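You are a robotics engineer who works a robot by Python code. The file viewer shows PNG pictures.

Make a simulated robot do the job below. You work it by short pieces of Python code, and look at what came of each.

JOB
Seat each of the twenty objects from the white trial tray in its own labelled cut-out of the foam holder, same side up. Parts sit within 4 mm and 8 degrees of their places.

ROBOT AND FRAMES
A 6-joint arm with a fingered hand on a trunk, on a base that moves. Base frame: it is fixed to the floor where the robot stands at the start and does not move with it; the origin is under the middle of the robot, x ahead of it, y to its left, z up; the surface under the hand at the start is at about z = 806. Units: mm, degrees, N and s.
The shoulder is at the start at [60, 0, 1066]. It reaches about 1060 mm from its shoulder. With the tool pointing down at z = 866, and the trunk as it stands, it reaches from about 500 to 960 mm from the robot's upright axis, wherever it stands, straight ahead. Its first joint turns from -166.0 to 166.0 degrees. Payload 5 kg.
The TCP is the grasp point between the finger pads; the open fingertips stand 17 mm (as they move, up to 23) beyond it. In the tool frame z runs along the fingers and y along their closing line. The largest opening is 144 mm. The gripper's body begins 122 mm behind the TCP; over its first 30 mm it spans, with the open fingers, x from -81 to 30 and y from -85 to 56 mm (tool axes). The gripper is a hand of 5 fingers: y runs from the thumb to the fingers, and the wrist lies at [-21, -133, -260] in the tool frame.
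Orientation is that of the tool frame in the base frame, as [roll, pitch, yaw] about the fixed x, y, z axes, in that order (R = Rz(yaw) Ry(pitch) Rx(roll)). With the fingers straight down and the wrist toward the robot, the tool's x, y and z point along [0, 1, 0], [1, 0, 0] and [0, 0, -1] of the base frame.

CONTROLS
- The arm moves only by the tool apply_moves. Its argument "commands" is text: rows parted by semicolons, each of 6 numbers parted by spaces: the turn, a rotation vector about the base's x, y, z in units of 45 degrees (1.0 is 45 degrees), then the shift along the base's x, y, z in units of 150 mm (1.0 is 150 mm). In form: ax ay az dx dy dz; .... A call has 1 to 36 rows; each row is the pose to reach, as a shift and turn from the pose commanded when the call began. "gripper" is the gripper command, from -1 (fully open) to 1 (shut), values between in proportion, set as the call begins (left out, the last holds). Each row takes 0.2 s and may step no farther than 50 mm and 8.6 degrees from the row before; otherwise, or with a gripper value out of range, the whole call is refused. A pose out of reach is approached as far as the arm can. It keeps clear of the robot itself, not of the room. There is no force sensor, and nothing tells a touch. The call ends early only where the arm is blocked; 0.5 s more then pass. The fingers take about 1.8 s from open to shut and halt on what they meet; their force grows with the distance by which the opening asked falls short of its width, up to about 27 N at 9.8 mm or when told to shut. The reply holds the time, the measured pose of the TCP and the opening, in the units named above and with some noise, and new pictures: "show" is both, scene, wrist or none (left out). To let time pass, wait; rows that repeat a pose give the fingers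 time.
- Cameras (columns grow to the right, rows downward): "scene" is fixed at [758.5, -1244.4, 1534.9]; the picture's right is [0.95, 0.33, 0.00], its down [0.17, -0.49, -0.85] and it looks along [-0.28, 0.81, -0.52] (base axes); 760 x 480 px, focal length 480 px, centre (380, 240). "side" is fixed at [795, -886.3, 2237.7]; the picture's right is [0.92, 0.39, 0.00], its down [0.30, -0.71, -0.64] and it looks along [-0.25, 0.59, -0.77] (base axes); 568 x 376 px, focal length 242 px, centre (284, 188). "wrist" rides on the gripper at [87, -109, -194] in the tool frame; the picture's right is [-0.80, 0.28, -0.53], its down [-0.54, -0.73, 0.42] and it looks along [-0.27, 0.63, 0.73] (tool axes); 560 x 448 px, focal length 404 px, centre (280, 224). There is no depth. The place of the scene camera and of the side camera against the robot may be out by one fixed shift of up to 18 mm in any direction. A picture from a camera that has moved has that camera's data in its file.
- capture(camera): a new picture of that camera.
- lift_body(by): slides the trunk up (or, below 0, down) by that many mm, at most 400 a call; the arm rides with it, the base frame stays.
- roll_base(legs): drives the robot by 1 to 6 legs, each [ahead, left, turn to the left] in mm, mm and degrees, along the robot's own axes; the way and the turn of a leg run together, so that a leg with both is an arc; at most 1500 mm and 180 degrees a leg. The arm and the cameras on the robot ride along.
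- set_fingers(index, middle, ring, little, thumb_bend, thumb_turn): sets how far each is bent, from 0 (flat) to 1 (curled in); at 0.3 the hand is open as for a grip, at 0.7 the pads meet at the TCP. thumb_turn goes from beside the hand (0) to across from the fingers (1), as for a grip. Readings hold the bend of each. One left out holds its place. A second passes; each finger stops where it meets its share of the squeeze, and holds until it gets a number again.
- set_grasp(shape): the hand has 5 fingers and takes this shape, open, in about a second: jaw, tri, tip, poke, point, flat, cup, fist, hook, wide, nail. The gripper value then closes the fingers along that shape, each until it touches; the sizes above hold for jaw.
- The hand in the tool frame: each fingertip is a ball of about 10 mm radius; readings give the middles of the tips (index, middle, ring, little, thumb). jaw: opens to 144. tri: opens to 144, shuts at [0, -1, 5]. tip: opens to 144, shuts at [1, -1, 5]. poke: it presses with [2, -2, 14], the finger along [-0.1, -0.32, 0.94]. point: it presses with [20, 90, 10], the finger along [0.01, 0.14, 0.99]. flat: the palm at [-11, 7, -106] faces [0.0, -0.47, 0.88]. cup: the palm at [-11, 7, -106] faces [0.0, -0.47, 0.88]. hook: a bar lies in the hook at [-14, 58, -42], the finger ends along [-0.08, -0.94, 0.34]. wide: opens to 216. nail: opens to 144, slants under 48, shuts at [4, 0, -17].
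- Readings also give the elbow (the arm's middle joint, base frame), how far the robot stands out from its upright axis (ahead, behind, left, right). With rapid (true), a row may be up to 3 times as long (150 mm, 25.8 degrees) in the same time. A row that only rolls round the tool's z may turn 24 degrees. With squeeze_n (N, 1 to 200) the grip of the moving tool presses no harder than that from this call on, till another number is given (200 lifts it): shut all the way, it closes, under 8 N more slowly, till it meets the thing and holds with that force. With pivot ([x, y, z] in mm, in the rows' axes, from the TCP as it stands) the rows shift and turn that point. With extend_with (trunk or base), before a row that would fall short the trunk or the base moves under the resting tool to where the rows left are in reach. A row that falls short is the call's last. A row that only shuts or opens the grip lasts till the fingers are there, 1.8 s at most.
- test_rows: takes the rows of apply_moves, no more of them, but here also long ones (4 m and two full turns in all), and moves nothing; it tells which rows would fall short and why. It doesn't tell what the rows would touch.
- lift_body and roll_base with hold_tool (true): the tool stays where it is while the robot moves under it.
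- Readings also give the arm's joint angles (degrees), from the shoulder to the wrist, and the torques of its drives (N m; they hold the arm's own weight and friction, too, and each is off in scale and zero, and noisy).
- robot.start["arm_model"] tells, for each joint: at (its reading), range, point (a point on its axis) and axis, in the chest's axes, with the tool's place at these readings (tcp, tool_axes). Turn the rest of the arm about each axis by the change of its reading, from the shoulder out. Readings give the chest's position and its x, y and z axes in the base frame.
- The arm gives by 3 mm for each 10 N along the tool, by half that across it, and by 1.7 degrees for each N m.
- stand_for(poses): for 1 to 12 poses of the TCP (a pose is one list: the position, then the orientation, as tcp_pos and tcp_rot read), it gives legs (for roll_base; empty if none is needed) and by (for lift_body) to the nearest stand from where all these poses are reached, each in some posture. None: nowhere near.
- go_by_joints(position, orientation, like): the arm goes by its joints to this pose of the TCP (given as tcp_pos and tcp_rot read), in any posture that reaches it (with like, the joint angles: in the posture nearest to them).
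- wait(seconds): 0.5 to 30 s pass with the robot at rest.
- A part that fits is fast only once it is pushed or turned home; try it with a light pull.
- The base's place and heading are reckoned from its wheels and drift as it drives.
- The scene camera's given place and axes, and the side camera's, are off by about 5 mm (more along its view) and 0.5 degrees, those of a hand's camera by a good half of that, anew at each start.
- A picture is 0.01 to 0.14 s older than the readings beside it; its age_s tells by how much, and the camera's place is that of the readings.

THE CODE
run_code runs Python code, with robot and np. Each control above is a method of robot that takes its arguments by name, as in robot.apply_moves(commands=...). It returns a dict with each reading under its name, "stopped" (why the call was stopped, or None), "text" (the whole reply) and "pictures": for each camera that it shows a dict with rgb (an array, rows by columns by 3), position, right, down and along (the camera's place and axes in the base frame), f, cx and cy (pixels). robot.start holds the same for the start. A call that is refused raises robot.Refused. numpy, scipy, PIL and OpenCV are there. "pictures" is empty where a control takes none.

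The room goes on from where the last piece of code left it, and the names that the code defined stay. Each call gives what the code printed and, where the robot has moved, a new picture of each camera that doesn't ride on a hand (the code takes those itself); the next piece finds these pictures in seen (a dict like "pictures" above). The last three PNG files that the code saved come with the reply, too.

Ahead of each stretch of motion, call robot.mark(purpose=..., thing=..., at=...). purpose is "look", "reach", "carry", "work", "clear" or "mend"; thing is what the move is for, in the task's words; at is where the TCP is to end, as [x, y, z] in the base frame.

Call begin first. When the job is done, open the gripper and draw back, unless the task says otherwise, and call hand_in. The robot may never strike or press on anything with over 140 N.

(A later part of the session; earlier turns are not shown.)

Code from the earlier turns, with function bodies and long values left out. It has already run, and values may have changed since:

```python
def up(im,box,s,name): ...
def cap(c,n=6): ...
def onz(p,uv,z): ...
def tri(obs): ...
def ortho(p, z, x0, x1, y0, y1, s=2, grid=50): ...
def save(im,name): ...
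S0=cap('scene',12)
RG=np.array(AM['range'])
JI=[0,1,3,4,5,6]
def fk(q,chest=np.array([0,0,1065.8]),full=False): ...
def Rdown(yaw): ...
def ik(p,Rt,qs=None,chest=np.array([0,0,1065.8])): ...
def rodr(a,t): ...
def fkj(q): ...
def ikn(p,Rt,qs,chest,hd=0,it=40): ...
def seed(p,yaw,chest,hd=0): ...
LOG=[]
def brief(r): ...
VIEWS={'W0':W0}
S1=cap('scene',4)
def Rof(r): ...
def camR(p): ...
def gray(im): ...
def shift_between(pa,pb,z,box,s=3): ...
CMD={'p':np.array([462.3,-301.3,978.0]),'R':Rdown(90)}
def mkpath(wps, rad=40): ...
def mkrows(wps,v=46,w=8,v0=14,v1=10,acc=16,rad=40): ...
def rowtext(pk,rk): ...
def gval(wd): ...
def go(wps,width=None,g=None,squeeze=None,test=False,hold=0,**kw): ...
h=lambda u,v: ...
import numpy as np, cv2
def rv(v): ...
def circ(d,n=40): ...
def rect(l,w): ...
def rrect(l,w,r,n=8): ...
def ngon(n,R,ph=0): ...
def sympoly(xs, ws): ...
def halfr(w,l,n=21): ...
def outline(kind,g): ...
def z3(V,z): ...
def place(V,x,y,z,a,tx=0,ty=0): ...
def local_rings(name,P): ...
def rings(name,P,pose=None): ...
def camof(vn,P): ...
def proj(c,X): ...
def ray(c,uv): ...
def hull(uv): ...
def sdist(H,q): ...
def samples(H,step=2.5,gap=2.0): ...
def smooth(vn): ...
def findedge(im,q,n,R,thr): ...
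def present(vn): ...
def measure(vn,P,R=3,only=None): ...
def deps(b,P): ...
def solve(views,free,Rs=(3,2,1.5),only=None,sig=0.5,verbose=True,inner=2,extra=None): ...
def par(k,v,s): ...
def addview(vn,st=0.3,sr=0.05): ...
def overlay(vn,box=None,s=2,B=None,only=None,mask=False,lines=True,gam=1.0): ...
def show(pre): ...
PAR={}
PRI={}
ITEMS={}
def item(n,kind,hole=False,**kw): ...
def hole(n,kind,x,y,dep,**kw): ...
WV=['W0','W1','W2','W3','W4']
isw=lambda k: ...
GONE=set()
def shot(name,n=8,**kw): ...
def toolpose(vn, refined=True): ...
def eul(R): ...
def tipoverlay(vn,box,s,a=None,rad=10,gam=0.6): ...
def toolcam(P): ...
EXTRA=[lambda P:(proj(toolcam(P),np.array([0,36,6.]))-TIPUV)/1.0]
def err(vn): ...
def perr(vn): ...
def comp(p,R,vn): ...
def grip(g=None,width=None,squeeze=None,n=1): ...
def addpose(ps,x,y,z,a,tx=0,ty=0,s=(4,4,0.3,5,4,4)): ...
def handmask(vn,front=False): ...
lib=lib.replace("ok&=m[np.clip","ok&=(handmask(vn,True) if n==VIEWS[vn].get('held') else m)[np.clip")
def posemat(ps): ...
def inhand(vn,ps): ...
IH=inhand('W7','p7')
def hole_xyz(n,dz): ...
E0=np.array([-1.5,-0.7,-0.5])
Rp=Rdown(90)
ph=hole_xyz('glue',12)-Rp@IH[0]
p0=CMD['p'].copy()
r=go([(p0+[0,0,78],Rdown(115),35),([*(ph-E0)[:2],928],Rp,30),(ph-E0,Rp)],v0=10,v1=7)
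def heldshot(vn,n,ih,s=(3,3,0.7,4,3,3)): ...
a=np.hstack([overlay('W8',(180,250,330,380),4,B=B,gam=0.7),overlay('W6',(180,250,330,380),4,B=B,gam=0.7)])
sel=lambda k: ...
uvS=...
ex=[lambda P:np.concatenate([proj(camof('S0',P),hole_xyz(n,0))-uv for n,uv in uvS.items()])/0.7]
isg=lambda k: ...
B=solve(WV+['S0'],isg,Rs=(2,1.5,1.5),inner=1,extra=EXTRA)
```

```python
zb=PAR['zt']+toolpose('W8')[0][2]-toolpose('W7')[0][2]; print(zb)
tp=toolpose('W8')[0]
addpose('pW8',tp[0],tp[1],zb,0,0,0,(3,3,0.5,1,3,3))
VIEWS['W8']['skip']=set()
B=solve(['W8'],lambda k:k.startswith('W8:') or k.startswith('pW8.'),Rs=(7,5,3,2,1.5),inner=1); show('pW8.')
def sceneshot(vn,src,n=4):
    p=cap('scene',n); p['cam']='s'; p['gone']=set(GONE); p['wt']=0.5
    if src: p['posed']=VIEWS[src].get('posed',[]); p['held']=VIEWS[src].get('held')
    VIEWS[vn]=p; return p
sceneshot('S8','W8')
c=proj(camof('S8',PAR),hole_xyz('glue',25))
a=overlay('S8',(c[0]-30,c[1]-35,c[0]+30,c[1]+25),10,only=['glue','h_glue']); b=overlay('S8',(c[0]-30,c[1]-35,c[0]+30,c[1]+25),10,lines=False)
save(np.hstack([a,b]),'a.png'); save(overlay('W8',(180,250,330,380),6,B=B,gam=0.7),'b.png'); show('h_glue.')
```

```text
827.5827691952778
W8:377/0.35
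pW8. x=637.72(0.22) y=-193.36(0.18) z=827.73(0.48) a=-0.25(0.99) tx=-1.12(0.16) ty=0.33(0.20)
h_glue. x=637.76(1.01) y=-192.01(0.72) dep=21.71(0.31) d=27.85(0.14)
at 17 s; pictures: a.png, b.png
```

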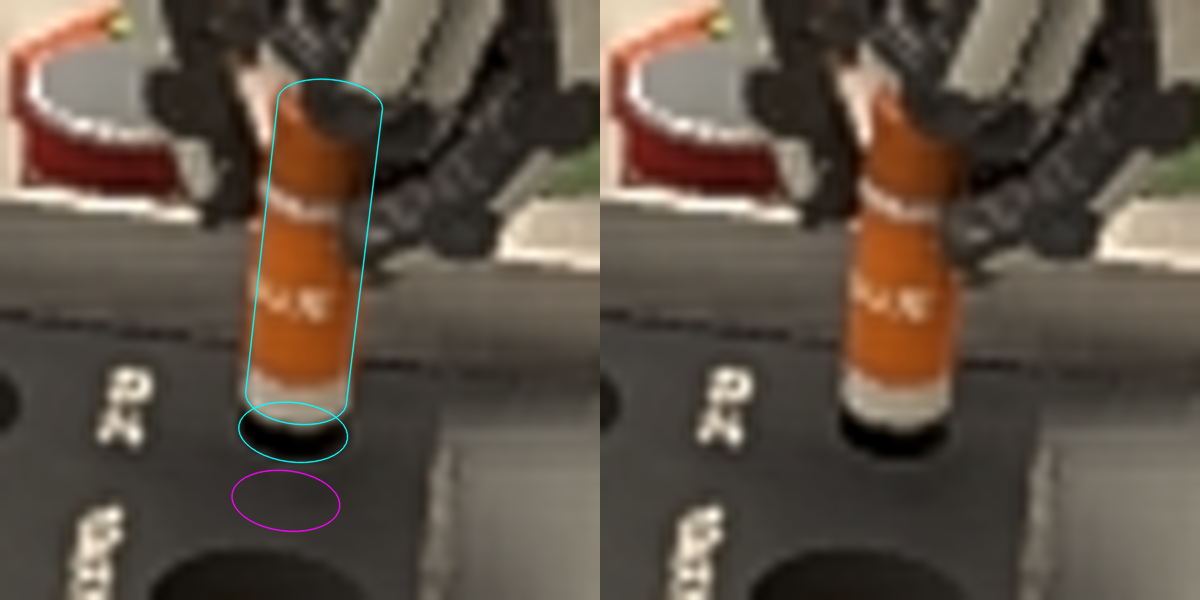

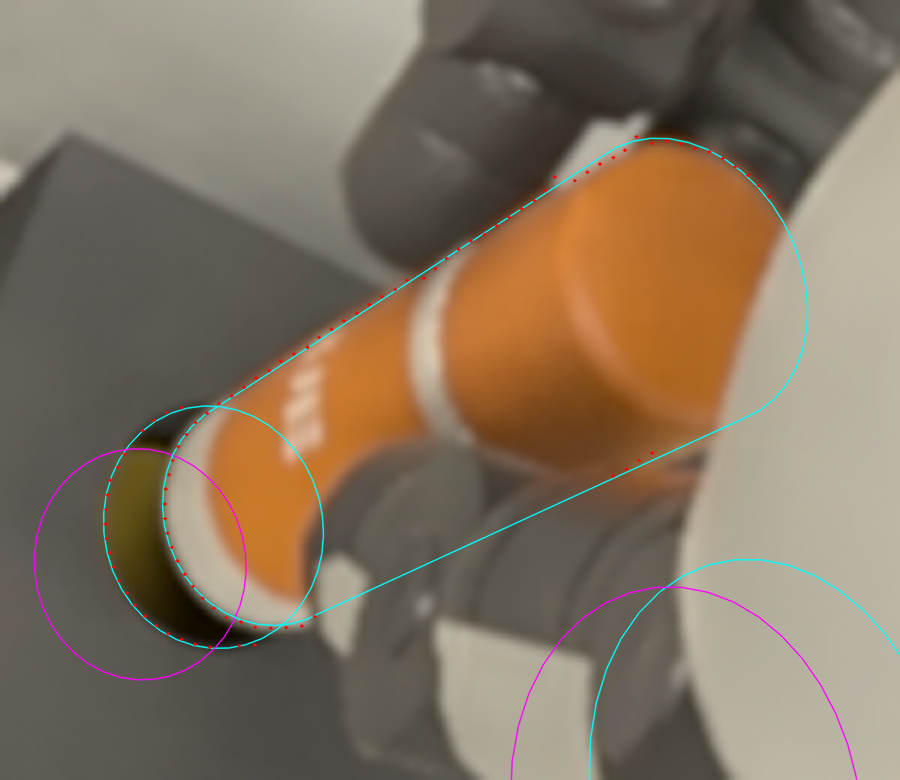

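```python
def esf(vn,n,k,ch,sel=None):
    c=camof(vn,PAR); H=hull(proj(c,rings(n,PAR)[k])); im=VIEWS[vn]['rgb'][...,ch].astype(float)
    e=np.roll(H,-1,0)-H; L=np.hypot(*e.T); out=[]
    for i in np.argsort(-L)[:sel or 2]:
        t=e[i]/L[i]; nn=np.array([t[1],-t[0]]); yy,xx=np.mgrid[:im.shape[0],:im.shape[1]]; d=np.stack([xx+.5-H[i,0],yy+.5-H[i,1]],-1)
        u=d@t; s=d@nn; m=(u>0.25*L[i])&(u<0.75*L[i])&(np.abs(s)<4.25)
        b=np.round(s[m]*2).astype(int); out.append([round(im[m][b==j].mean()) if (b==j).any() else -1 for j in range(-8,9)])
    return out
for a in[('W4','mints','sil',0,3),('W6','wedge','sil',1,3),('W3','level','sil',2,2),('W2','h_padlock','top',0,3),('S0','h_level','top',0,2)]:
    for o in esf(*a):
        o=np.array(o,float); s=''
        for g in[1,1.6,2.2]:
            l=(o/255)**g; d=np.abs(np.diff(l))[2:-2]; x=(np.arange(len(d))-(len(d)-1)/2)/2; m=(d*x).sum()/d.sum(); sd=np.sqrt((d*(x-m)**2).sum()/d.sum())
            s+='  g%.1f m%.2f sd%.2f sk%.2f'%(g,m,sd,(d*(x-m)**3).sum()/d.sum()/sd**3)
        print(a[:2],o.astype(int),s)
```

```text
('W4', 'mints') [ 86  84  84  80  79  79  84  94 104 116 122 130 132 135 137 139 141]   g1.0 m0.06 sd1.27 sk-0.17  g1.6 m0.18 sd1.27 sk-0.22  g2.2 m0.30 sd1.25 sk-0.27
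('W4', 'mints') [ 60  60  62  62  64  67  76  89 105 124 133 143 146 148 149 151 153]   g1.0 m0.02 sd1.02 sk0.17  g1.6 m0.16 sd1.01 sk0.10  g2.2 m0.30 sd1.00 sk0.04
('W4', 'mints') [ 98  88  97  78  87  77  93  98 118 128 140 147 153 153 158 156 160]   g1.0 m-0.62 sd1.53 sk0.28  g1.6 m-0.43 sd1.56 sk0.13  g2.2 m-0.23 sd1.57 sk-0.01
('W6', 'wedge') [ 76  76  76  76  76  79  89 108 131 153 170 182 187 189 190 191 193]   g1.0 m0.10 sd0.93 sk0.30  g1.6 m0.24 sd0.93 sk0.20  g2.2 m0.37 sd0.92 sk0.12
('W6', 'wedge') [ 45  45  44  44  44  45  52  68  84 104 123 130 134 138 140 139 142]   g1.0 m0.24 sd0.96 sk0.46  g1.6 m0.41 sd0.96 sk0.35  g2.2 m0.57 sd0.95 sk0.28
('W6', 'wedge') [ 84  84  84  84  84  85  93 109 132 158 180 191 196 199 198 198 197]   g1.0 m0.22 sd0.88 sk0.31  g1.6 m0.34 sd0.88 sk0.24  g2.2 m0.46 sd0.87 sk0.17
('W3', 'level') [ 71  70  68  67  67  68  73  82  95 107 115 121 125 127 129 131 133]   g1.0 m0.20 sd1.08 sk0.20  g1.6 m0.32 sd1.08 sk0.15  g2.2 m0.43 sd1.08 sk0.11
('W3', 'level') [ 64  61  60  61  64  69  79  95 113 133 149 157 161 163 164 164 165]   g1.0 m-0.06 sd1.06 sk-0.00  g1.6 m0.11 sd1.04 sk-0.07  g2.2 m0.27 sd1.01 sk-0.12
('W2', 'h_padlock') [149 146 145 141 140 135 128 118 102  89  78  72  69  68  68  68  68]   g1.0 m-0.20 sd1.11 sk-0.34  g1.6 m-0.34 sd1.12 sk-0.27  g2.2 m-0.47 sd1.11 sk-0.21
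('W2', 'h_padlock') [162 159 158 156 152 147 137 128 114 102  90  83  80  78  77  77  77]   g1.0 m-0.16 sd1.19 sk-0.03  g1.6 m-0.30 sd1.19 sk0.05  g2.2 m-0.43 sd1.17 sk0.12
('W2', 'h_padlock') [148 144 132 116  94  73  56  52  55  60  64  65  65  65  65  65  65]   g1.0 m-1.61 sd0.98 sk1.03  g1.6 m-1.75 sd0.94 sk1.25  g2.2 m-1.88 sd0.88 sk1.48
('S0', 'h_level') [195 200 199 204 201 203 203 199 143  97  85  79  80  79  80  79  80]   g1.0 m-0.05 sd0.85 sk-0.98  g1.6 m-0.16 sd0.86 sk-1.12  g2.2 m-0.26 sd0.87 sk-1.23
('S0', 'h_level') [117  69  45  36  36  35  35  38  60  84  86  83  83  82  82  82  82]   g1.0 m-0.32 sd1.11 sk-1.09  g1.6 m-0.18 sd1.06 sk-1.21  g2.2 m-0.05 sd1.00 sk-1.31
at 17 s; pictures: none, as the robot has not moved
```

```python
def objmove(ps,n,dz,yaw=None,tilt=True,off=(0,0),tgt_tilt=(0,0)):
    # commanded pose that brings the held object (pose ps, seen at the present command) over its cut-out, base dz over the foam
    o,R=posemat(ps); P=PAR
    Rt=rv([tgt_tilt[0],tgt_tilt[1],0])@rv([0,0,P[ps+'.a'] if yaw is None else yaw]) if tilt else rv([0,0,0 if yaw is None else yaw-P[ps+'.a']])@R
    dR=Rt@R.T; ot=hole_xyz(n,dz)+[off[0],off[1],0]; c=VIEWS[ps[1:]]['cmd']
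    return (ot+dR@(c['p']-o),dR@c['R'])
IH=inhand('W8','pW8')
r=go([objmove('pW8','glue',6),objmove('pW8','glue',2)],v=5,v0=5,v1=3,rad=2)
B=heldshot('W9','glue',IH,s=(2,2,0.3,1,1,1)); show('h_glue.')
save(overlay('W9',(180,250,330,380),6,B=B,gam=0.7),'b.png')
```

```text
t 17.6 pos [638.2, -191.7, 879.3] rot [179.6, -1.3, 90.1] w 17.3 q [14.9, 8.0, 0.0, 113.7, 18.1, 27.9, -41.6] stop None
W9:385/0.24
W9 err [-0.48 -0.56  0.02] [ 0.01 -0.13  0.14]
pW9. x=638.14(0.17) y=-191.44(0.15) z=819.21(0.30) a=-0.62(0.99) tx=-0.14(0.15) ty=-0.43(0.17)
h_glue. x=637.76(1.01) y=-192.01(0.72) dep=21.71(0.31) d=27.85(0.14)
at 18 s; pictures: scene, side, b.png
```

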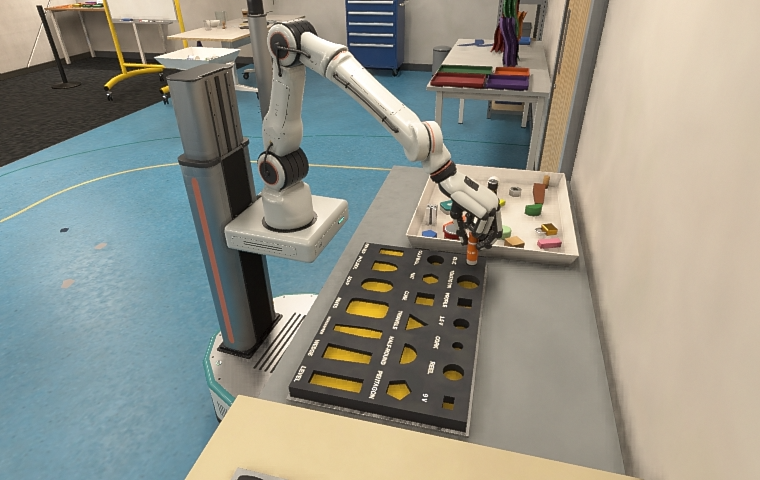

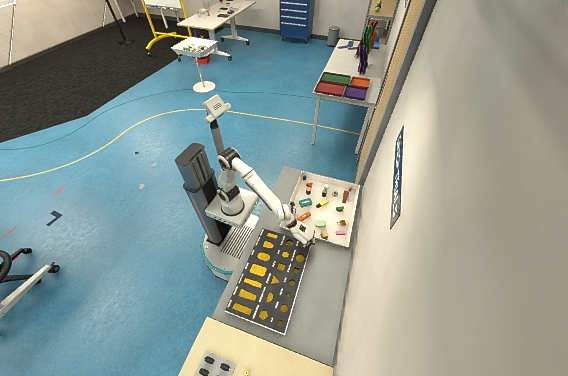

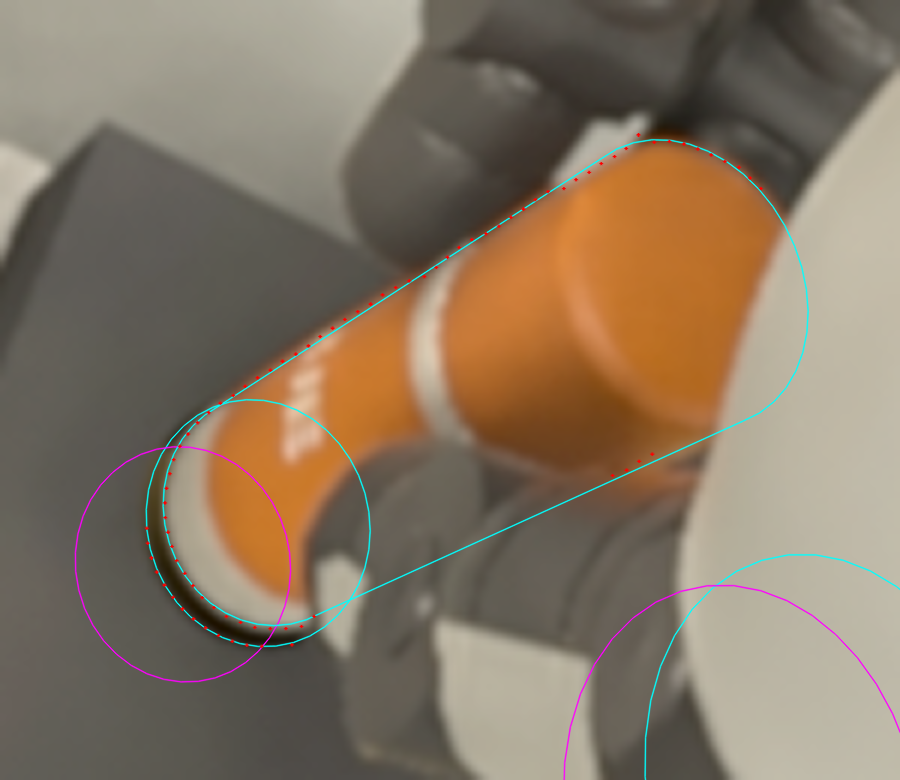

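```python
IH=inhand('W9','pW9')
r=go([objmove('pW9','glue',0,tilt=False),objmove('pW9','glue',-PAR['h_glue.dep']-0.3,tilt=False)],v=7,v0=3,v1=4,acc=3,rad=1)
print(r['fingertips'],r['joint torques'],LOG[-2][1]['joint torques'])
B=heldshot('W10','glue',IH,s=(2,2,0.3,1,1,1)); show('h_glue.')
save(overlay('W10',(180,250,330,380),6,gam=0.7),'b.png')
```

```text
t 19.0 pos [637.7, -192.9, 853.8] rot [179.6, -1.3, 90.1] w 17.3 q [15.0, 9.9, 0.0, 115.2, 23.0, 24.4, -45.0] stop None
[[12.9, 16.0, 6.3], [-13.0, 18.5, 5.7], [-35.8, -6.0, -92.6], [-52.0, -8.3, -100.0], [1.1, -20.1, 4.3]] [-1.4, -24.12, -0.14, -16.37, 0.5, -1.33, -0.01] [-1.79, -23.97, -0.08, -16.99, 0.7, -1.63, -0.06]
W10:397/0.25
W10 err [-0.86 -0.72  0.16] [ 0.1  -0.07  0.12]
pW10. x=638.06(0.95) y=-191.85(0.61) z=793.89(0.30) a=-0.69(0.99) tx=0.32(0.46) ty=-0.71(0.68)
h_glue. x=637.76(1.01) y=-192.01(0.72) dep=21.71(0.31) d=27.85(0.14)
at 19 s; pictures: scene, side, b.png
```

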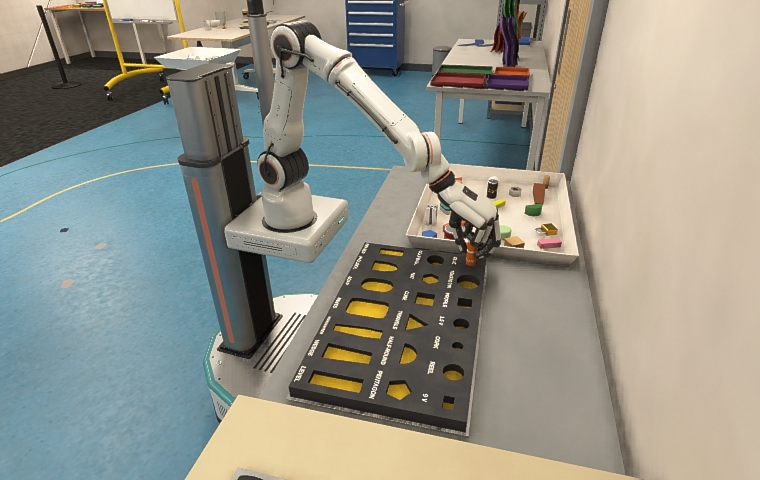

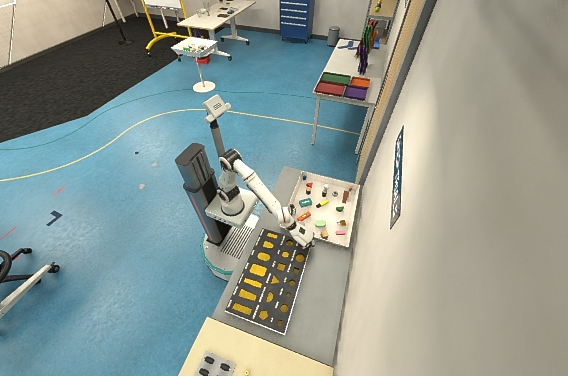

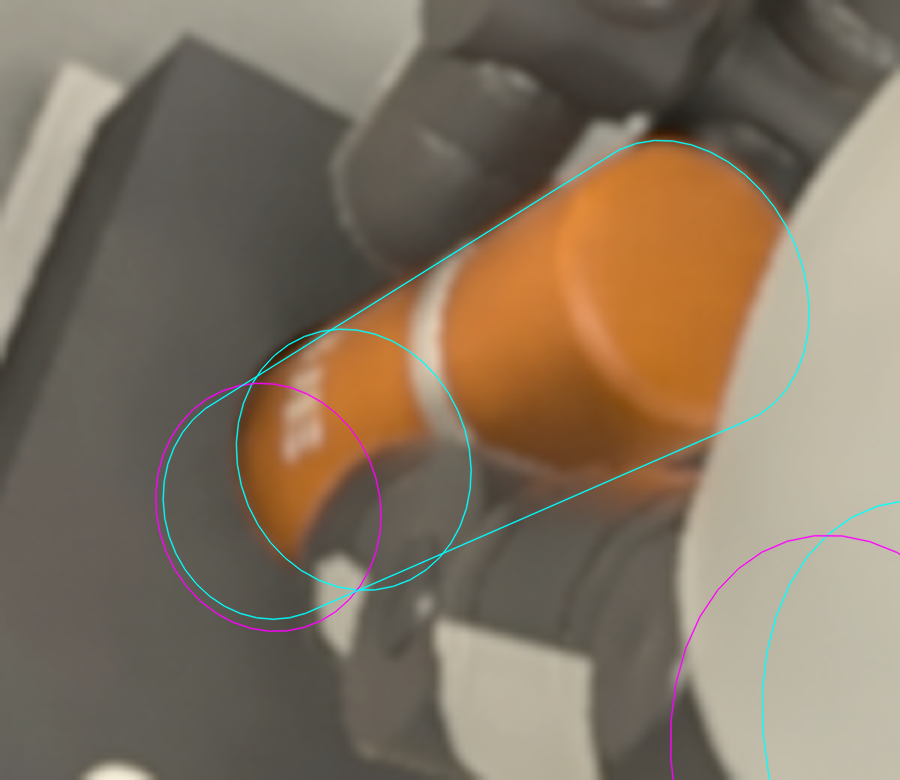

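```python
C=lambda v:camof(v,PAR)
print('far-left rim',tri([(C('W5'),h(362,116)),(C('W6'),h(400,22))]))
print('far-right rim',tri([(C('W0'),h(443,168)),(C('W3'),h(616,211)),(C('W8'),h(486,120))]))
print('near-right rim',tri([(C('W0'),h(139,714)),(C('W3'),h(331,870))]))
print('floor far right',onz(C('W8'),h(407,170),PAR['zt']),'floor near right',onz(C('W3'),h(290,815),PAR['zt']),'floor far left',onz(C('W6'),h(385,165),PAR['zt']))
print('near-left rim',onz(C('S8'),(436.5,163),832))
print('wall',onz(C('W3'),[h(625,255),h(680,295)],786),onz(C('W5'),[h(320,110)],786),onz(C('W2'),[h(380,35),h(700,275)],786))
S8=VIEWS['S8']
save(np.hstack([overlay('S8',(415,155,485,240),8,lines=False),cv2.resize(cap('side',4)['rgb'][165:222,285:332],(560,680),interpolation=cv2.INTER_CUBIC)]),'a.png')
save(np.hstack([overlay('W3',(0,230,70,330),6,lines=False),overlay('W3',(140,30,210,130),6,lines=False),overlay('W4',(130,180,190,300),5,lines=False)]),'b.png')
save(ortho(C('S8'),PAR['zt'],400,600,-20,440,2.2,20),'c.png')
```

```text
far-left rim (array([853.85431275, 436.19489638, 833.39210978]), [array([-0.1, -0. ]), array([0.1, 0. ])])
far-right rim (array([899.34856277, -96.77233701, 829.62806173]), [array([ 0.2, -0. ]), array([-0.2,  0.4]), array([-0.2, -0.6])])
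near-right rim (array([ 443.29168971, -131.13302069,  834.04938291]), [array([ 0.1, -0.1]), array([-0.1,  0.1])])
floor far right [878.38739621 -78.35276758 789.22765772] floor near right [ 461.07162956 -116.82862906  789.22765772] floor far left [838.57925524 400.63713954 789.22765772]
near-left rim [407.44557038 405.13536905 832.        ]
wall [[ 928.20124175 -129.44644295  786.        ]
 [ 936.2685043  -186.94594053  786.        ]] [[877.95084401 477.86818426 786.        ]] [[ 925.34838746 -105.74208284  786.        ]
 [ 944.23518327 -425.44709512  786.        ]]
at 19 s; pictures: a.png, b.png, c.png
```

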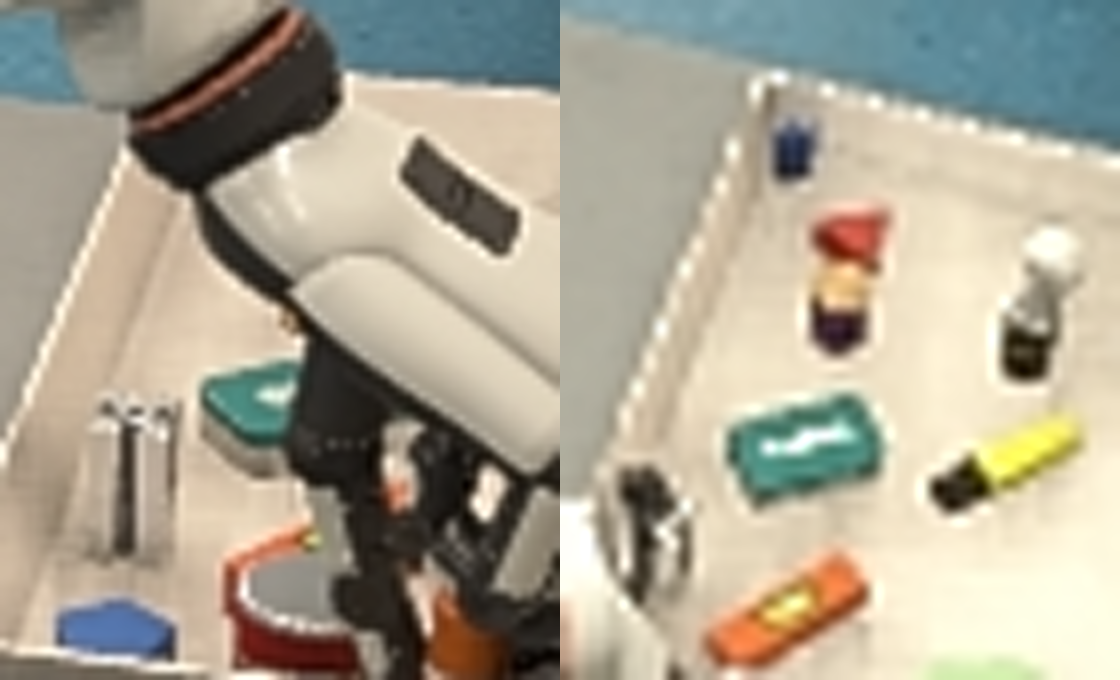

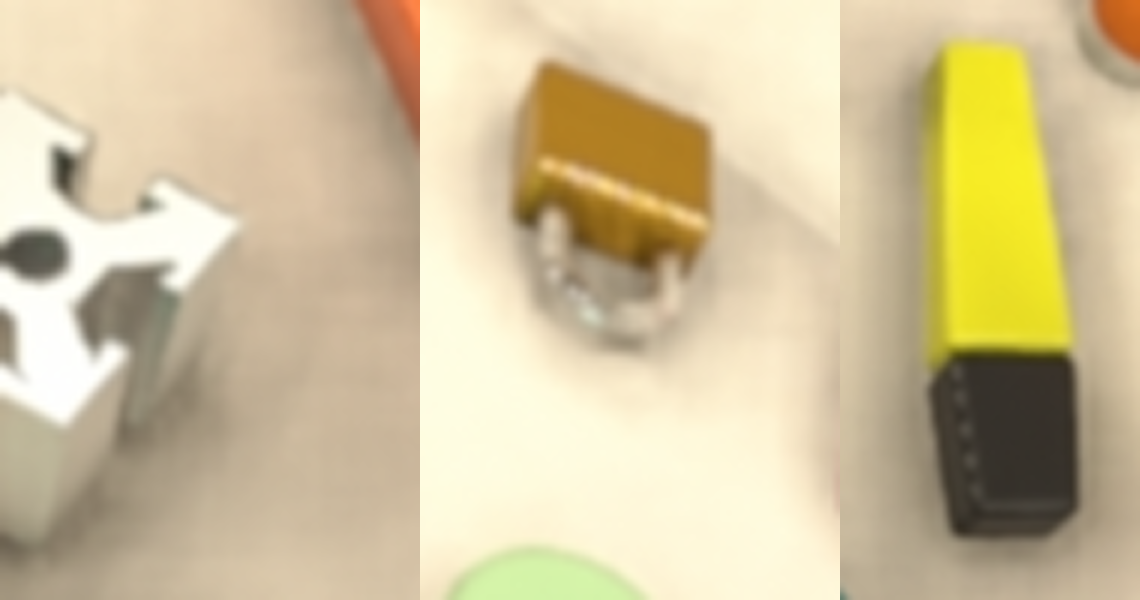

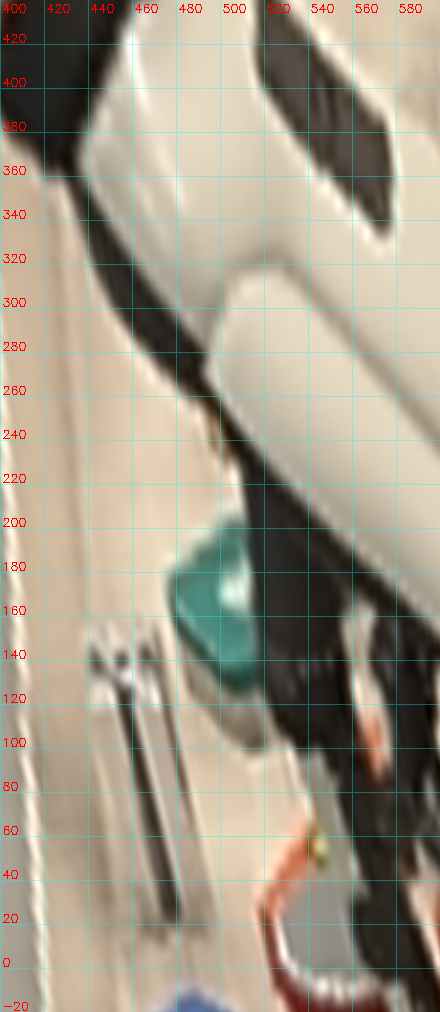

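```python
print(onz(C('W3'),[(40,267),(10.8,300.8),(1.7,244.7)],PAR['zt']+57), onz(C('W3'),(35/6,230+545/6),PAR['zt']))
def padfn(g):
    l,w,hh=g('l'),g('w'),g('h'); V=rrect(l,w,1.5,3)+[-31+l/2,0]
    sh=np.array([[-31+l-1,15],[-31+l-1,-15],[22,15],[22,-15],[31,6],[31,-6]])
    b=1.2; Vi=rrect(l-2*b,w-2*b,0.5,3)+[-31+l/2,0]
    return {'sil':np.vstack([z3(V,b),z3(V,hh-b),z3(Vi,0),z3(Vi,hh)]),'_occ':np.vstack([z3(sh,hh/2-3),z3(sh,hh/2+3)])}
item('padlock','pad',x=811,y=79,a=210,l=32,w=40,h=17,fn=padfn)
item('hl','hl',x=642,y=185,a=232,l=104,xm=18,w=16,wm=26,w2=22,h=15,top=False)
item('profile','sq',x=478,y=32,a=2,l=30,h=57)
item('reel','circ',x=512,y=247,d=38,h=45)
item('tri','tri',x=496,y=322,a=65,R=29,h=28)
item('v9','rect',x=440,y=362,a=0,l=17.5,w=26.5,h=48)
S1['cam']='s'; VIEWS['S1']=S1; S1['wt']=0.5
save(np.hstack([overlay('W3',(0,230,70,330),6),overlay('W3',(140,30,210,130),6),overlay('W4',(130,180,190,300),5)]),'b.png')
save(np.hstack([overlay('S1',(415,155,485,240),8),overlay('S1',(415,155,485,240),8,lines=False)]),'a.png')
```

```text
[[494.55038501  15.47047972 846.22765772]
 [465.10257754  13.99155095 846.22765772]
 [493.44580314  44.66605594 846.22765772]] [464.53471183  14.70059016 789.22765772]
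at 19 s; pictures: b.png, a.png
```

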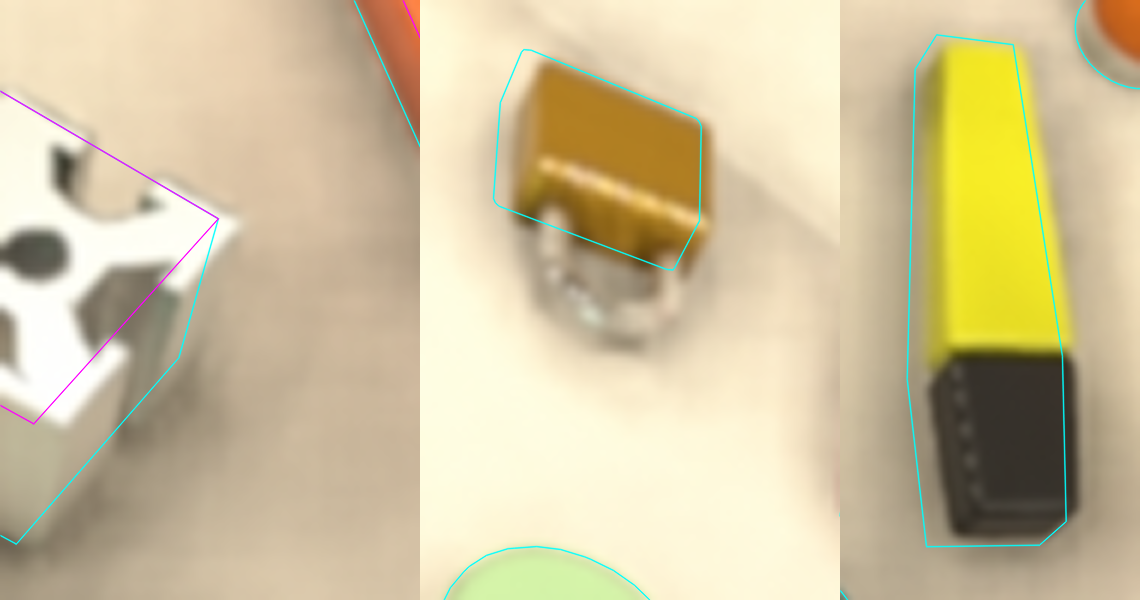

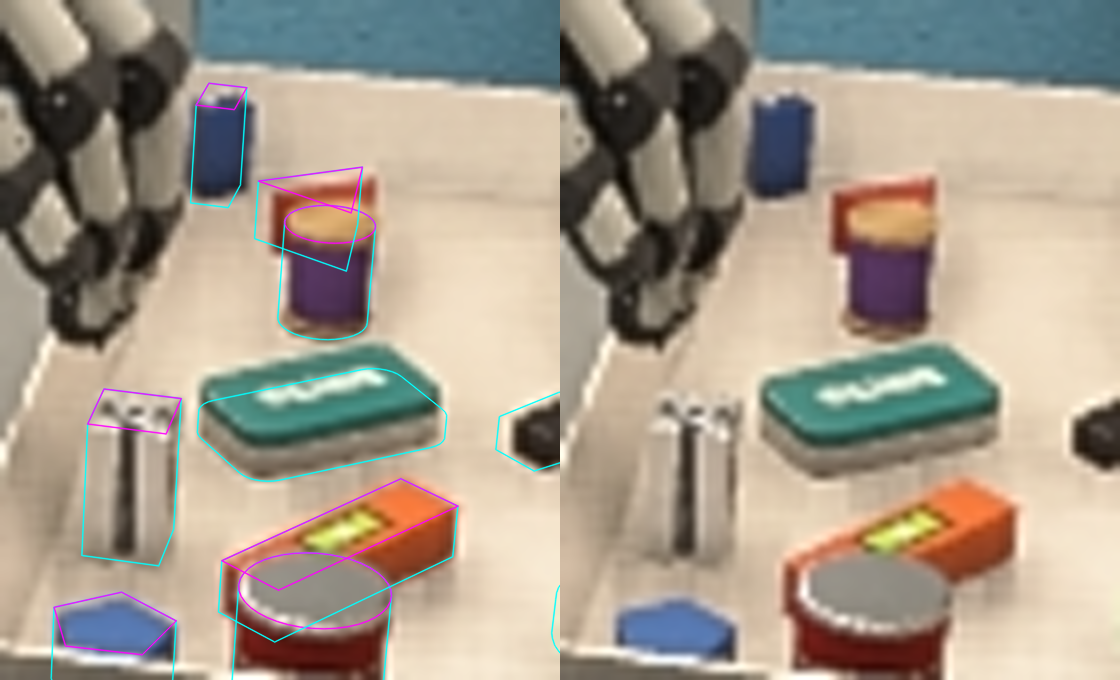

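```python
for k,v in {'mints.h':22,'profile.x':479.3,'profile.y':29.5,'padlock.y':77,'padlock.x':812.5,'padlock.w':39,'hl.x':644.5,'hl.y':183,'hl.l':101,'tri.x':503,'tri.y':314,'tri.R':28,'v9.x':443,'v9.y':366,'v9.h':44,'v9.a':25,'reel.x':513,'pent.h':27}.items(): par(k,v,PRI[k][1])
S1['use']={'mints','level','soap','eraser','bat','hl','half','wedge','nut','cork','reel','tri','v9','padlock','glue'}
S1['hide']=[[(340,130),(400,130),(440,150),(437,195),(425,200),(400,200)]]
for v in ['W9','W10']: VIEWS[v]['skip']={'glue','h_glue'}
VIEWS['W8']['skip']={'glue'}
new=('mints','profile','padlock','hl','tri','v9','reel','pent')
B=solve(WV+['S1'],lambda k:k.split('.')[0] in new,only=new,Rs=(3,2.5,2,1.5),inner=1)
B=solve(WV+['S0','S1'],isg,Rs=(1.5,1.5),inner=1,extra=EXTRA)
for k in['w.','s.','z','phi']+[n+'.' for n in ITEMS if not n.startswith('h_')]: show(k)
save(overlay('S1',(410,160,580,260),7,B=B),'a.png')
```

```text
W0:93/0.14 W1:4/0.14 W2:0/0.00 W3:186/0.24 W4:225/0.19 W5:75/0.22 W6:86/0.16 W7:86/0.11 W8:5/0.09 W9:5/0.09 W10:0/0.00 S1:129/0.22
W0:702/0.12 W1:656/0.14 W2:721/0.09 W3:811/0.16 W4:809/0.18 W5:649/0.16 W6:720/0.14 W7:631/0.13 W8:310/0.24 W9:311/0.20 W10:348/0.20 S0:766/0.09 S1:1136/0.11
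w. t0=2.24(0.59) r0=-0.14(0.04) t1=0.16(0.59) r1=0.13(0.03) t2=2.37(1.54) r2=-0.22(0.04) f=-0.06(0.10) k=-0.04(0.08)
s. t0=-6.06(1.67) r0=-0.01(0.07) t1=10.64(2.25) r1=-0.04(0.07) t2=7.81(3.28) r2=0.73(0.05) f=0.29(0.25) k=0.63(0.80)
z h=815.78(1.47) t=788.51(1.49)
phi =4.42(0.11)
cube. x=734.42(1.00) y=-62.40(0.66) a=-50.51(0.14) l=38.88(0.07) h=37.91(0.11)
tin. x=567.47(0.88) y=-67.30(0.61) d=53.33(0.09) h=49.03(0.22)
pent. x=498.06(0.85) y=-80.60(0.60) a=23.06(0.38) R=23.28(0.09) h=29.98(0.49)
level. x=561.49(0.89) y=24.10(0.57) a=58.07(0.09) l=98.52(0.19) w=28.93(0.10) h=22.06(0.22)
soap. x=682.43(0.98) y=13.08(0.62) a=23.66(0.20) l=78.34(0.55) w=45.38(0.19) r=22.60(0.43) h=25.00(0.53) b=5.74(0.55)
eraser. x=827.45(1.08) y=3.34(0.68) a=25.59(0.17) l=61.45(0.19) w=23.43(0.10) h=15.80(0.10)
glue. x=715.93(1.01) y=212.14(0.58) d=25.71(0.08) h=87.02(0.25)
bat. x=631.48(0.96) y=269.37(0.55) d=33.62(0.06) h=55.25(0.24)
mints. x=532.34(0.90) y=142.81(0.54) a=40.82(0.18) l=93.15(0.39) w=56.56(0.28) r=13.13(0.40) h=20.10(0.71)
nut. x=704.90(1.01) y=309.60(0.59) a=-12.08(0.28) R=20.93(0.05) h=20.11(0.15)
wedge. x=783.83(1.08) y=306.18(0.63) a=-85.71(0.12) l=94.90(0.15) w=38.89(0.15) w2=27.83(0.18) h=31.58(0.15) h2=3.04(0.20)
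half. x=776.82(1.06) y=183.87(0.62) a=-59.14(0.27) w=54.32(0.28) l=26.82(0.14) h=27.41(0.25)
cork. x=800.23(1.12) y=397.24(0.68) d=20.21(0.11) h=41.64(0.21)
golf. x=627.41(0.97) y=342.05(0.57) d=42.75(0.12)
padlock. x=811.58(1.14) y=74.81(0.69) a=211.30(0.56) l=32.70(0.47) w=38.63(0.25) h=17.91(0.28)
hl. x=645.27(0.96) y=183.74(0.56) a=233.05(0.09) l=102.22(0.27) xm=15.86(1.35) w=16.73(0.20) wm=25.34(0.26) w2=20.16(0.33) h=14.73(0.46)
profile. x=481.02(0.97) y=30.32(0.63) a=2.87(0.52) l=29.96(0.35) h=50.47(1.58)
reel. x=513.16(0.99) y=245.83(0.75) d=36.75(1.15) h=47.77(1.10)
tri. x=503.00(10.00) y=314.00(10.00) a=65.00(10.00) R=28.00(4.00) h=28.00(4.00)
v9. x=440.33(2.36) y=366.22(6.54) a=28.70(8.64) l=19.18(3.33) w=26.53(3.87) h=43.02(3.67)
at 19 s; pictures: a.png
```

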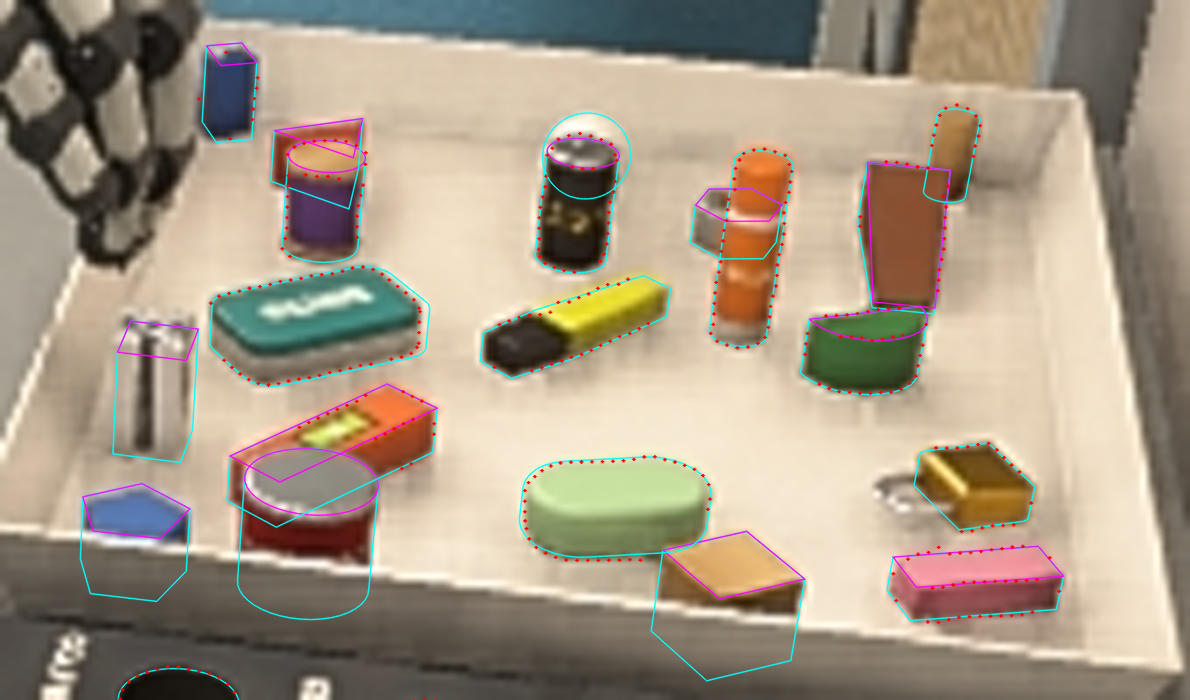

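```python
lib2=r'''
from scipy.spatial import ConvexHull,cKDTree
def handspheres(w,shape='tri'):
    S=[];L=[]
    def seg(a,b,ra,rb,lab,n=4):
        for t in np.linspace(0,1,n): S.append([*(np.array(a,float)*(1-t)+np.array(b,float)*t),ra*(1-t)+rb*t]); L.append(lab)
    y=w/2+10
    for x in([12.3,-12.8] if shape=='tri' else [2]):
        tip=(x,y,5.7); dip=(x,20+0.8*y,-9); pip=(x,50+0.33*y,-42)
        seg(tip,dip,10,11,'fing',3); seg(dip,pip,11,13,'fing'); seg(pip,(x,45,-100),13,14,'fing')
    tip=(0,-y,4); ip=(0,-16-0.85*y,-24); seg(tip,ip,10,13,'thumb'); seg(ip,(0,-66,-75),13,18,'thumb')
    for x,z in([(-37,-44),(-62,-50)] if shape=='tri' else [(-16,-42),(-39,-44),(-62,-50)]):
        seg((x,40,z),(x+3,5,z-8),13,13,'curl'); seg((x,40,z),(x-4,40,-100),13,14,'curl')
    seg((-20,-50,-120),(-20,20,-120),45,45,'palm',3); seg((87,-109,-194),(40,-120,-230),35,35,'cam',2)
    return np.array(S),L
class Body:
    def __init__(s,V):
        H=ConvexHull(V,qhull_options='QJ'); s.eq=H.equations; pts=[V[H.vertices]]
        for t in H.simplices:
            a,b,c=V[t]; n=int(max(np.linalg.norm(b-a),np.linalg.norm(c-a),np.linalg.norm(c-b))/(3 if np.ptp(V,axis=0).max()<200 else 6))+1
            u,v=np.meshgrid(np.linspace(0,1,n+1),np.linspace(0,1,n+1)); k=u+v<=1; pts.append(a+u[k][:,None]*(b-a)+v[k][:,None]*(c-a))
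        P=np.vstack(pts); P=P[np.unique(np.round(P/1.5),axis=0,return_index=True)[1]]; s.t=cKDTree(P)
    def d(s,X):
        pl=(X@s.eq[:,:3].T+s.eq[:,3]).max(1); return np.where(pl<0,pl,s.t.query(X)[0])
PLACED={}
def objverts(n,ps=None): return np.vstack([v for k,v in rings(n,PAR,ps).items()])
def placedverts(n,a=None):
    V=np.vstack(list(local_rings(n,PAR).values())); return place(V,PAR['h_'+n+'.x'],PAR['h_'+n+'.y'],PAR['zh']-PAR['h_'+n+'.dep'],PAR['phi'])
RIM=np.array([[899,-96,832],[854,437,832],[402,402,832],[443,-131,832.]]); FL=np.array([[879,-78,789],[839,402,789],[422,372,789],[461,-114,789.]])
WALLS={'wall%d'%i:Body(np.array([RIM[i],RIM[(i+1)%4],FL[i],FL[(i+1)%4],RIM[i]-[0,0,2],RIM[(i+1)%4]-[0,0,2]])) for i in range(4)}
def world():
    Wd=dict(WALLS)
    for n in ITEMS:
        if ITEMS[n]['hole']: continue
        if n in PLACED: Wd[n]=Body(placedverts(n))
        elif n not in GONE: Wd[n]=Body(objverts(n))
    return Wd
def clear(p,R,w,Wd,skip=(),shape='tri',extra=None):
    S,L=handspheres(w,shape)
    if extra is not None: S=np.vstack([S,extra]); L=L+['obj']*len(extra)
    X=S[:,:3]@R.T+p; best=(99,'','')
    for n,b in Wd.items():
        if n in skip: continue
        d=b.d(X)-S[:,3]; i=d.argmin()
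        if d[i]<best[0]: best=(round(float(d[i]),1),n,L[i])
    d=(X[:,0]-920)*-0.997-(X[:,1]+100)*0.078-S[:,3]; i=d.argmin()
    if d[i]<best[0]: best=(round(float(d[i]),1),'room',L[i])
    return best
CHEST=[np.array([0.5,-100,975.5]),0.]
def reach(p,R,ch=None):
    ch=CHEST[0] if ch is None else ch; yaw=np.degrees(np.arctan2(R[1,0],R[0,0]))
    q,e=ikn(p,R,seed(p,yaw,ch),ch); m=min((q-RG[:,0])[JI].min(),(RG[:,1]-q)[JI].min())
    return (e<0.5 and q[3]>22 and q[5]>8 and m>2),q,e
'''
open('lib2.py','w').write(lib2); exec(lib2)
PLACED['glue']=1
Wd=world()
for n,hc,w in[('tin',36,70),('profile',40,46),('bat',40,50),('cork',31,34),('reel',33,54),('v9',33,42),('golf',24,58)]:
    s=n+'\n'
    for yaw in range(30,200,15):
        R=Rdown(yaw); p=np.array([PAR[n+'.x'],PAR[n+'.y'],PAR['zt']+hc+5]); c=clear(p,R,w,Wd,(n,)); s+=' %d:%s%s'%(yaw,c[0],'' if reach(p,R)[0] else 'X')+('(%s %s)'%c[1:] if c[0]<6 else '')
    s+='\n   place '
    for yaw in range(-15,150,15):
        R=Rdown(yaw); p=hole_xyz(n,hc+5-PAR['h_'+n+'.dep']); c=clear(p,R,w,Wd,(n,)); s+=' %d:%s%s'%(yaw,c[0],'' if reach(p,R)[0] and reach(p+[0,0,70],R)[0] else 'X')
    print(s)
```

```text
tin
 30:-7.2(wall3 fing) 45:-4.1(wall3 fing) 60:2.6(wall3 fing) 75:7.4 90:-1.3(pent thumb) 105:-0.7(pent thumb) 120:4.7(pent thumb) 135:10.3 150:2.9(wall3 thumb) 165:-2.1(wall3 thumb) 180:-4.3(wall3 thumb) 195:-3.7(wall3 thumb)
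   place  -15:6.4 0:-2.3 15:0.5 30:12.1 45:26.8 60:42.0 75:56.6 90:64.2 105:52.3 120:40.1 135:25.8
profile
 30:18.2 45:15.3 60:10.0 75:6.2 90:4.3(wall2 thumb) 105:5.0(wall2 thumb) 120:7.5 135:12.1 150:17.9 165:24.9 180:25.3 195:17.7
   place  -15:82.2 0:76.9 15:78.3 30:86.1 45:98.8 60:99 75:99 90:99 105:99 120:99 135:99
bat
 30:17.3 45:22.1 60:20.4 75:21.5 90:24.2 105:22.5 120:24.4 135:16.2 150:10.2 165:7.1 180:9.1 195:7.2
   place  -15:99 0:99 15:99 30:99 45:99 60:99 75:99 90:99 105:99 120:99 135:99
cork
 30:-7.2X(wall1 thumb) 45:-4.6X(wall1 thumb) 60:-1.1X(wall1 thumb) 75:2.2X(wall0 fing) 90:2.0X(wall1 fing) 105:-3.5X(wall1 fing) 120:-7.4X(wall1 fing) 135:-11.1X(wall1 fing) 150:-10.4X(room curl) 165:-9.1X(wall1 fing) 180:-10.4X(wall1 fing) 195:-10.9X(wall1 fing)
   place  -15:99 0:99 15:99 30:99 45:99 60:99 75:99 90:99 105:99 120:99 135:99
reel
 30:13.1 45:17.2 60:20.5 75:26.8 90:34.3 105:26.0 120:16.0 135:6.1 150:-1.5(tri fing) 165:0.1(tri fing) 180:1.6(tri fing) 195:-1.9(tri fing)
   place  -15:99 0:99 15:99 30:99 45:99 60:99 75:99 90:99 105:99 120:99X 135:99X
v9
 30:-7.0(wall1 thumb) 45:-3.3(wall1 thumb) 60:-4.8(wall2 thumb) 75:-7.8(wall2 thumb) 90:-10.1(wall2 thumb) 105:-8.4(wall2 thumb) 120:-7.2(wall2 thumb) 135:-8.8(wall1 fing) 150:-8.6(wall1 fing) 165:-8.4(wall1 fing) 180:-10.8(wall1 fing) 195:-8.3(wall1 fing)
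   place  -15:99X 0:99 15:99 30:99 45:99 60:99 75:99 90:99X 105:99X 120:99X 135:99X
golf
 30:-6.1(bat fing) 45:4.8(bat curl) 60:6.1 75:10.8 90:10.2 105:15.1 120:16.9 135:11.5 150:7.6 165:0.5(bat thumb) 180:-5.9(bat thumb) 195:-3.2(bat thumb)
   place  -15:27.4 0:25.0 15:25.6 30:29.3 45:35.9 60:21.5 75:8.0 90:3.1 105:3.9 120:5.5 135:10.3
at 19 s; pictures: none, as the robot has not moved
```

```python
lib3=r'''
def check(wps,w,Wd=None,skip=(),shape='tri',held=None,**kw):
    Wd=Wd or world(); ps,rs=mkpath(wps,kw.get('rad',40)); best=(99,); bad=[]; ex=None
    if held is not None:
        n,ih=held; V=np.vstack(list(local_rings(n,PAR).values())); b=Body(V); V=b.t.data[::max(1,len(b.t.data)//400)]; ex=np.c_[V@ih[1].T+ih[0],np.zeros(len(V))]
    s=np.r_[0,np.cumsum(np.linalg.norm(np.diff(ps,axis=0),axis=1)+3*np.degrees((rs[1:]*rs[:-1].inv()).magnitude()))]
    idx=np.unique(np.r_[np.searchsorted(s,np.arange(0,s[-1],8)),len(ps)-1])
    for j,i in enumerate(idx):
        R=rs[int(i)].as_matrix(); c=clear(ps[i],R,w,Wd,skip,shape,ex)
        if c[0]<best[0]: best=c+(np.round(ps[i]).tolist(),)
        if j%4==0 or i==idx[-1]:
            ok,q,e=reach(ps[i],R)
            if not ok: bad.append((np.round(ps[i]).tolist(),np.round(q).tolist(),round(e,1)))
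    print('clearance',best,'unreach',bad[:2]); return best[0],not bad
def release(n,w):
    robot.mark(purpose='clear',thing=NAMES[n],at=CMD['p'].round().tolist())
    r=grip(width=w); PLACED[n]=1; return r
def graspose(n,yaw,hc,off=(0,0),R=None,at=(0,0),tipz=5):
    # TCP pose with the finger tips' middles hc over the tray floor; at: point of the object (its own axes); off: its place in the tool
    R=Rdown(yaw) if R is None else R; c=place(np.array([[at[0],at[1],hc]],float),PAR[n+'.x'],PAR[n+'.y'],PAR['zt'],PAR.get(n+'.a',0))[0]
    return c-R@[off[0],off[1],tipz],R
def lookfit(vn,items=(),Rs=(3,2,1.5)):
    p=shot(vn); B=solve([vn],lambda k:k.startswith(vn+':'),Rs=Rs,inner=1); perr(vn); return B
def refit(items,views=None,Rs=(2,1.5,1.5)):
    B=solve(views or WV+['S1'],lambda k:k.split('.')[0] in items,only=items,Rs=Rs,inner=1,verbose=False)
    for n in items: show(n+'.')
    return B
def intool(vn,n,hc,at=(0,0)):
    tp,tR=toolpose(vn); c=place(np.array([[at[0],at[1],hc]],float),PAR[n+'.x'],PAR[n+'.y'],PAR['zt'],PAR.get(n+'.a',0))[0]
    print(n,'in tool',np.round(tR.T@(c-tp),1))
def boxof(vn,n,ps=None,m=25):
    uv=proj(camof(vn,PAR),objverts(n,ps)); return np.r_[np.maximum(uv.min(0)-m,0),uv.max(0)+m].astype(int)
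def zoom(vn,n,ps=None,B=None,m=25,size=800,gam=0.75,**kw):
    b=boxof(vn,n,ps,m); return overlay(vn,b,size/max(b[2]-b[0],b[3]-b[1]),B=B,gam=gam,**kw)
def gripfit(vn,n,s=(3,3,0.3,4,1.5,1.5),Rs=(4,3,2,1.5)):
    GONE.add(n); ps='p'+vn; addpose(ps,PAR[n+'.x'],PAR[n+'.y'],PAR['zt'],PAR.get(n+'.a',0),0,0,s)
    p=shot(vn,posed=[(n,ps)],held=n)
    B=solve([vn],lambda k:k.startswith(vn+':') or k.startswith(ps+'.'),Rs=Rs,inner=1); perr(vn); show(ps+'.'); show(n+'.'); p['skip']={n}
    return B
def heldshot(vn,n,ih,s=(3,3,0.5,4,2,2),Rs=(4,3,2,1.5,1.5)):
    p=shot(vn,held=n); ps='p'+vn; p['skip']={n}
    def init():
        tp,tR=toolpose(vn); o=tp+tR@ih[0]; R=tR@ih[1]
        zc=R[:,2]; ax=np.cross([0,0,1],zc); ax=ax/max(np.linalg.norm(ax),1e-9)*np.degrees(np.arccos(np.clip(zc[2],-1,1))); Rz=rv(ax).T@R
        addpose(ps,*o,np.degrees(np.arctan2(Rz[1,0],Rz[0,0])),ax[0],ax[1],s)
    init(); p['posed']=[(n,ps)]
    solve([vn],lambda k:k.startswith(vn+':'),Rs=(3,2,1.5),inner=1,verbose=False); init(); p['skip']=set()
    B=solve([vn],lambda k:k.startswith(vn+':') or k.startswith(ps+'.'),Rs=Rs,inner=1); perr(vn); show(ps+'.'); p['skip']={n}
    print('moved in hand',np.round([PAR[ps+'.'+k]-PRI[ps+'.'+k][0] for k in('x','y','z','a','tx','ty')],2),'off hole',np.round(posemat(ps)[0]-hole_xyz(n,0),2))
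    return B
def gba(extra_views=('S0','S1'),Rs=(1.5,1.5)):
    z0=PAR['zt']
    B=solve(WV+list(extra_views),isg,Rs=Rs,inner=1,extra=EXTRA,verbose=False)
    for k in['w.','z','phi']: show(k)
    return B
NAMES=dict(glue='glue stick',tin='tomato tin',profile='profile',bat='1.5 V battery',cork='cork',reel='reel',v9='9 V battery',golf='golf ball',nut='nut',cube='cube',tri='triangle',half='half-round',pent='pentagon',eraser='eraser',padlock='padlock',soap='soap',mints='mints tin',hl='highlighter',wedge='wedge',level='level')
def carrypose(n,ih,dz,yaw=None,toolyaw=None):
    if toolyaw is not None: yaw=toolyaw+np.degrees(np.arctan2((Rdown(0)@ih[1])[1,0],(Rdown(0)@ih[1])[0,0]))
    R=rv([0,0,yaw])@ih[1].T; return hole_xyz(n,dz)-R@ih[0],R
'''
open('lib3.py','w').write(lib3); exec(lib3)
E0=np.array([-1.2,-0.7,-0.3])
pg,Rg=graspose('tin',130,38,off=(-0.2,0.5))
p0=CMD['p'].copy()
wps=[([*p0[:2],912],Rdown(92),15),([*(pg-E0)[:2],892],Rg,20),(pg-E0,Rg)]
c,ok=check(wps,48); c2,ok=check(wps,72)
if min(c,c2)>4 and ok:
    release('glue',46)
    robot.mark(purpose='reach',thing='tomato tin',at=pg.round().tolist())
    r=go(wps,width=72,v1=7)
    B=lookfit('W11'); intool('W11','tin',38); print(r['fingertips'])
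    save(overlay('W11',B=B),'a.png')
```

```text
clearance (-3.4, 'tin', 'thumb', [568.0, -67.0, 835.0]) unreach []
clearance (8.5, 'tin', 'thumb', [568.0, -67.0, 843.0]) unreach []
at 19 s; pictures: none, as the robot has not moved
```

```python
release('glue',46)
robot.mark(purpose='reach',thing='tomato tin',at=pg.round().tolist())
r=go(wps,width=72,v1=7)
B=lookfit('W11'); intool('W11','tin',38); print(r['fingertips'])
save(overlay('W11',B=B),'a.png')
```

```text
t 20.7 pos [637.5, -192.8, 853.8] rot [179.6, -1.3, 90.1] w 45.5 q [15.0, 9.9, 0.0, 115.3, 23.0, 24.3, -45.0] stop None
[[11.9, 33.0, 5.2], [-12.0, 32.7, 6.3], [-36.2, -9.3, -78.6], [-51.6, -11.2, -88.3], [-0.2, -34.0, 3.8]] [0.57, 0.57, 0.95, 0.96, 0.57, 1.0]
t 23.2 pos [570.8, -64.4, 847.5] rot [177.5, 0.7, 130.1] w 71.5 q [9.8, 5.4, 0.0, 122.7, 42.9, 42.6, -101.6] stop None
W11:689/0.44
W11 err [ 1.94  2.59 15.61] [ 1.36 -2.4   0.35]
tin in tool [-0.5 -5.  20.7]
[[11.6, 44.7, 4.8], [-11.8, 41.9, 1.8], [-36.2, -9.3, -78.6], [-51.6, -11.2, -88.3], [-0.8, -47.5, 4.2]]
at 23 s; pictures: scene, side, a.png
```

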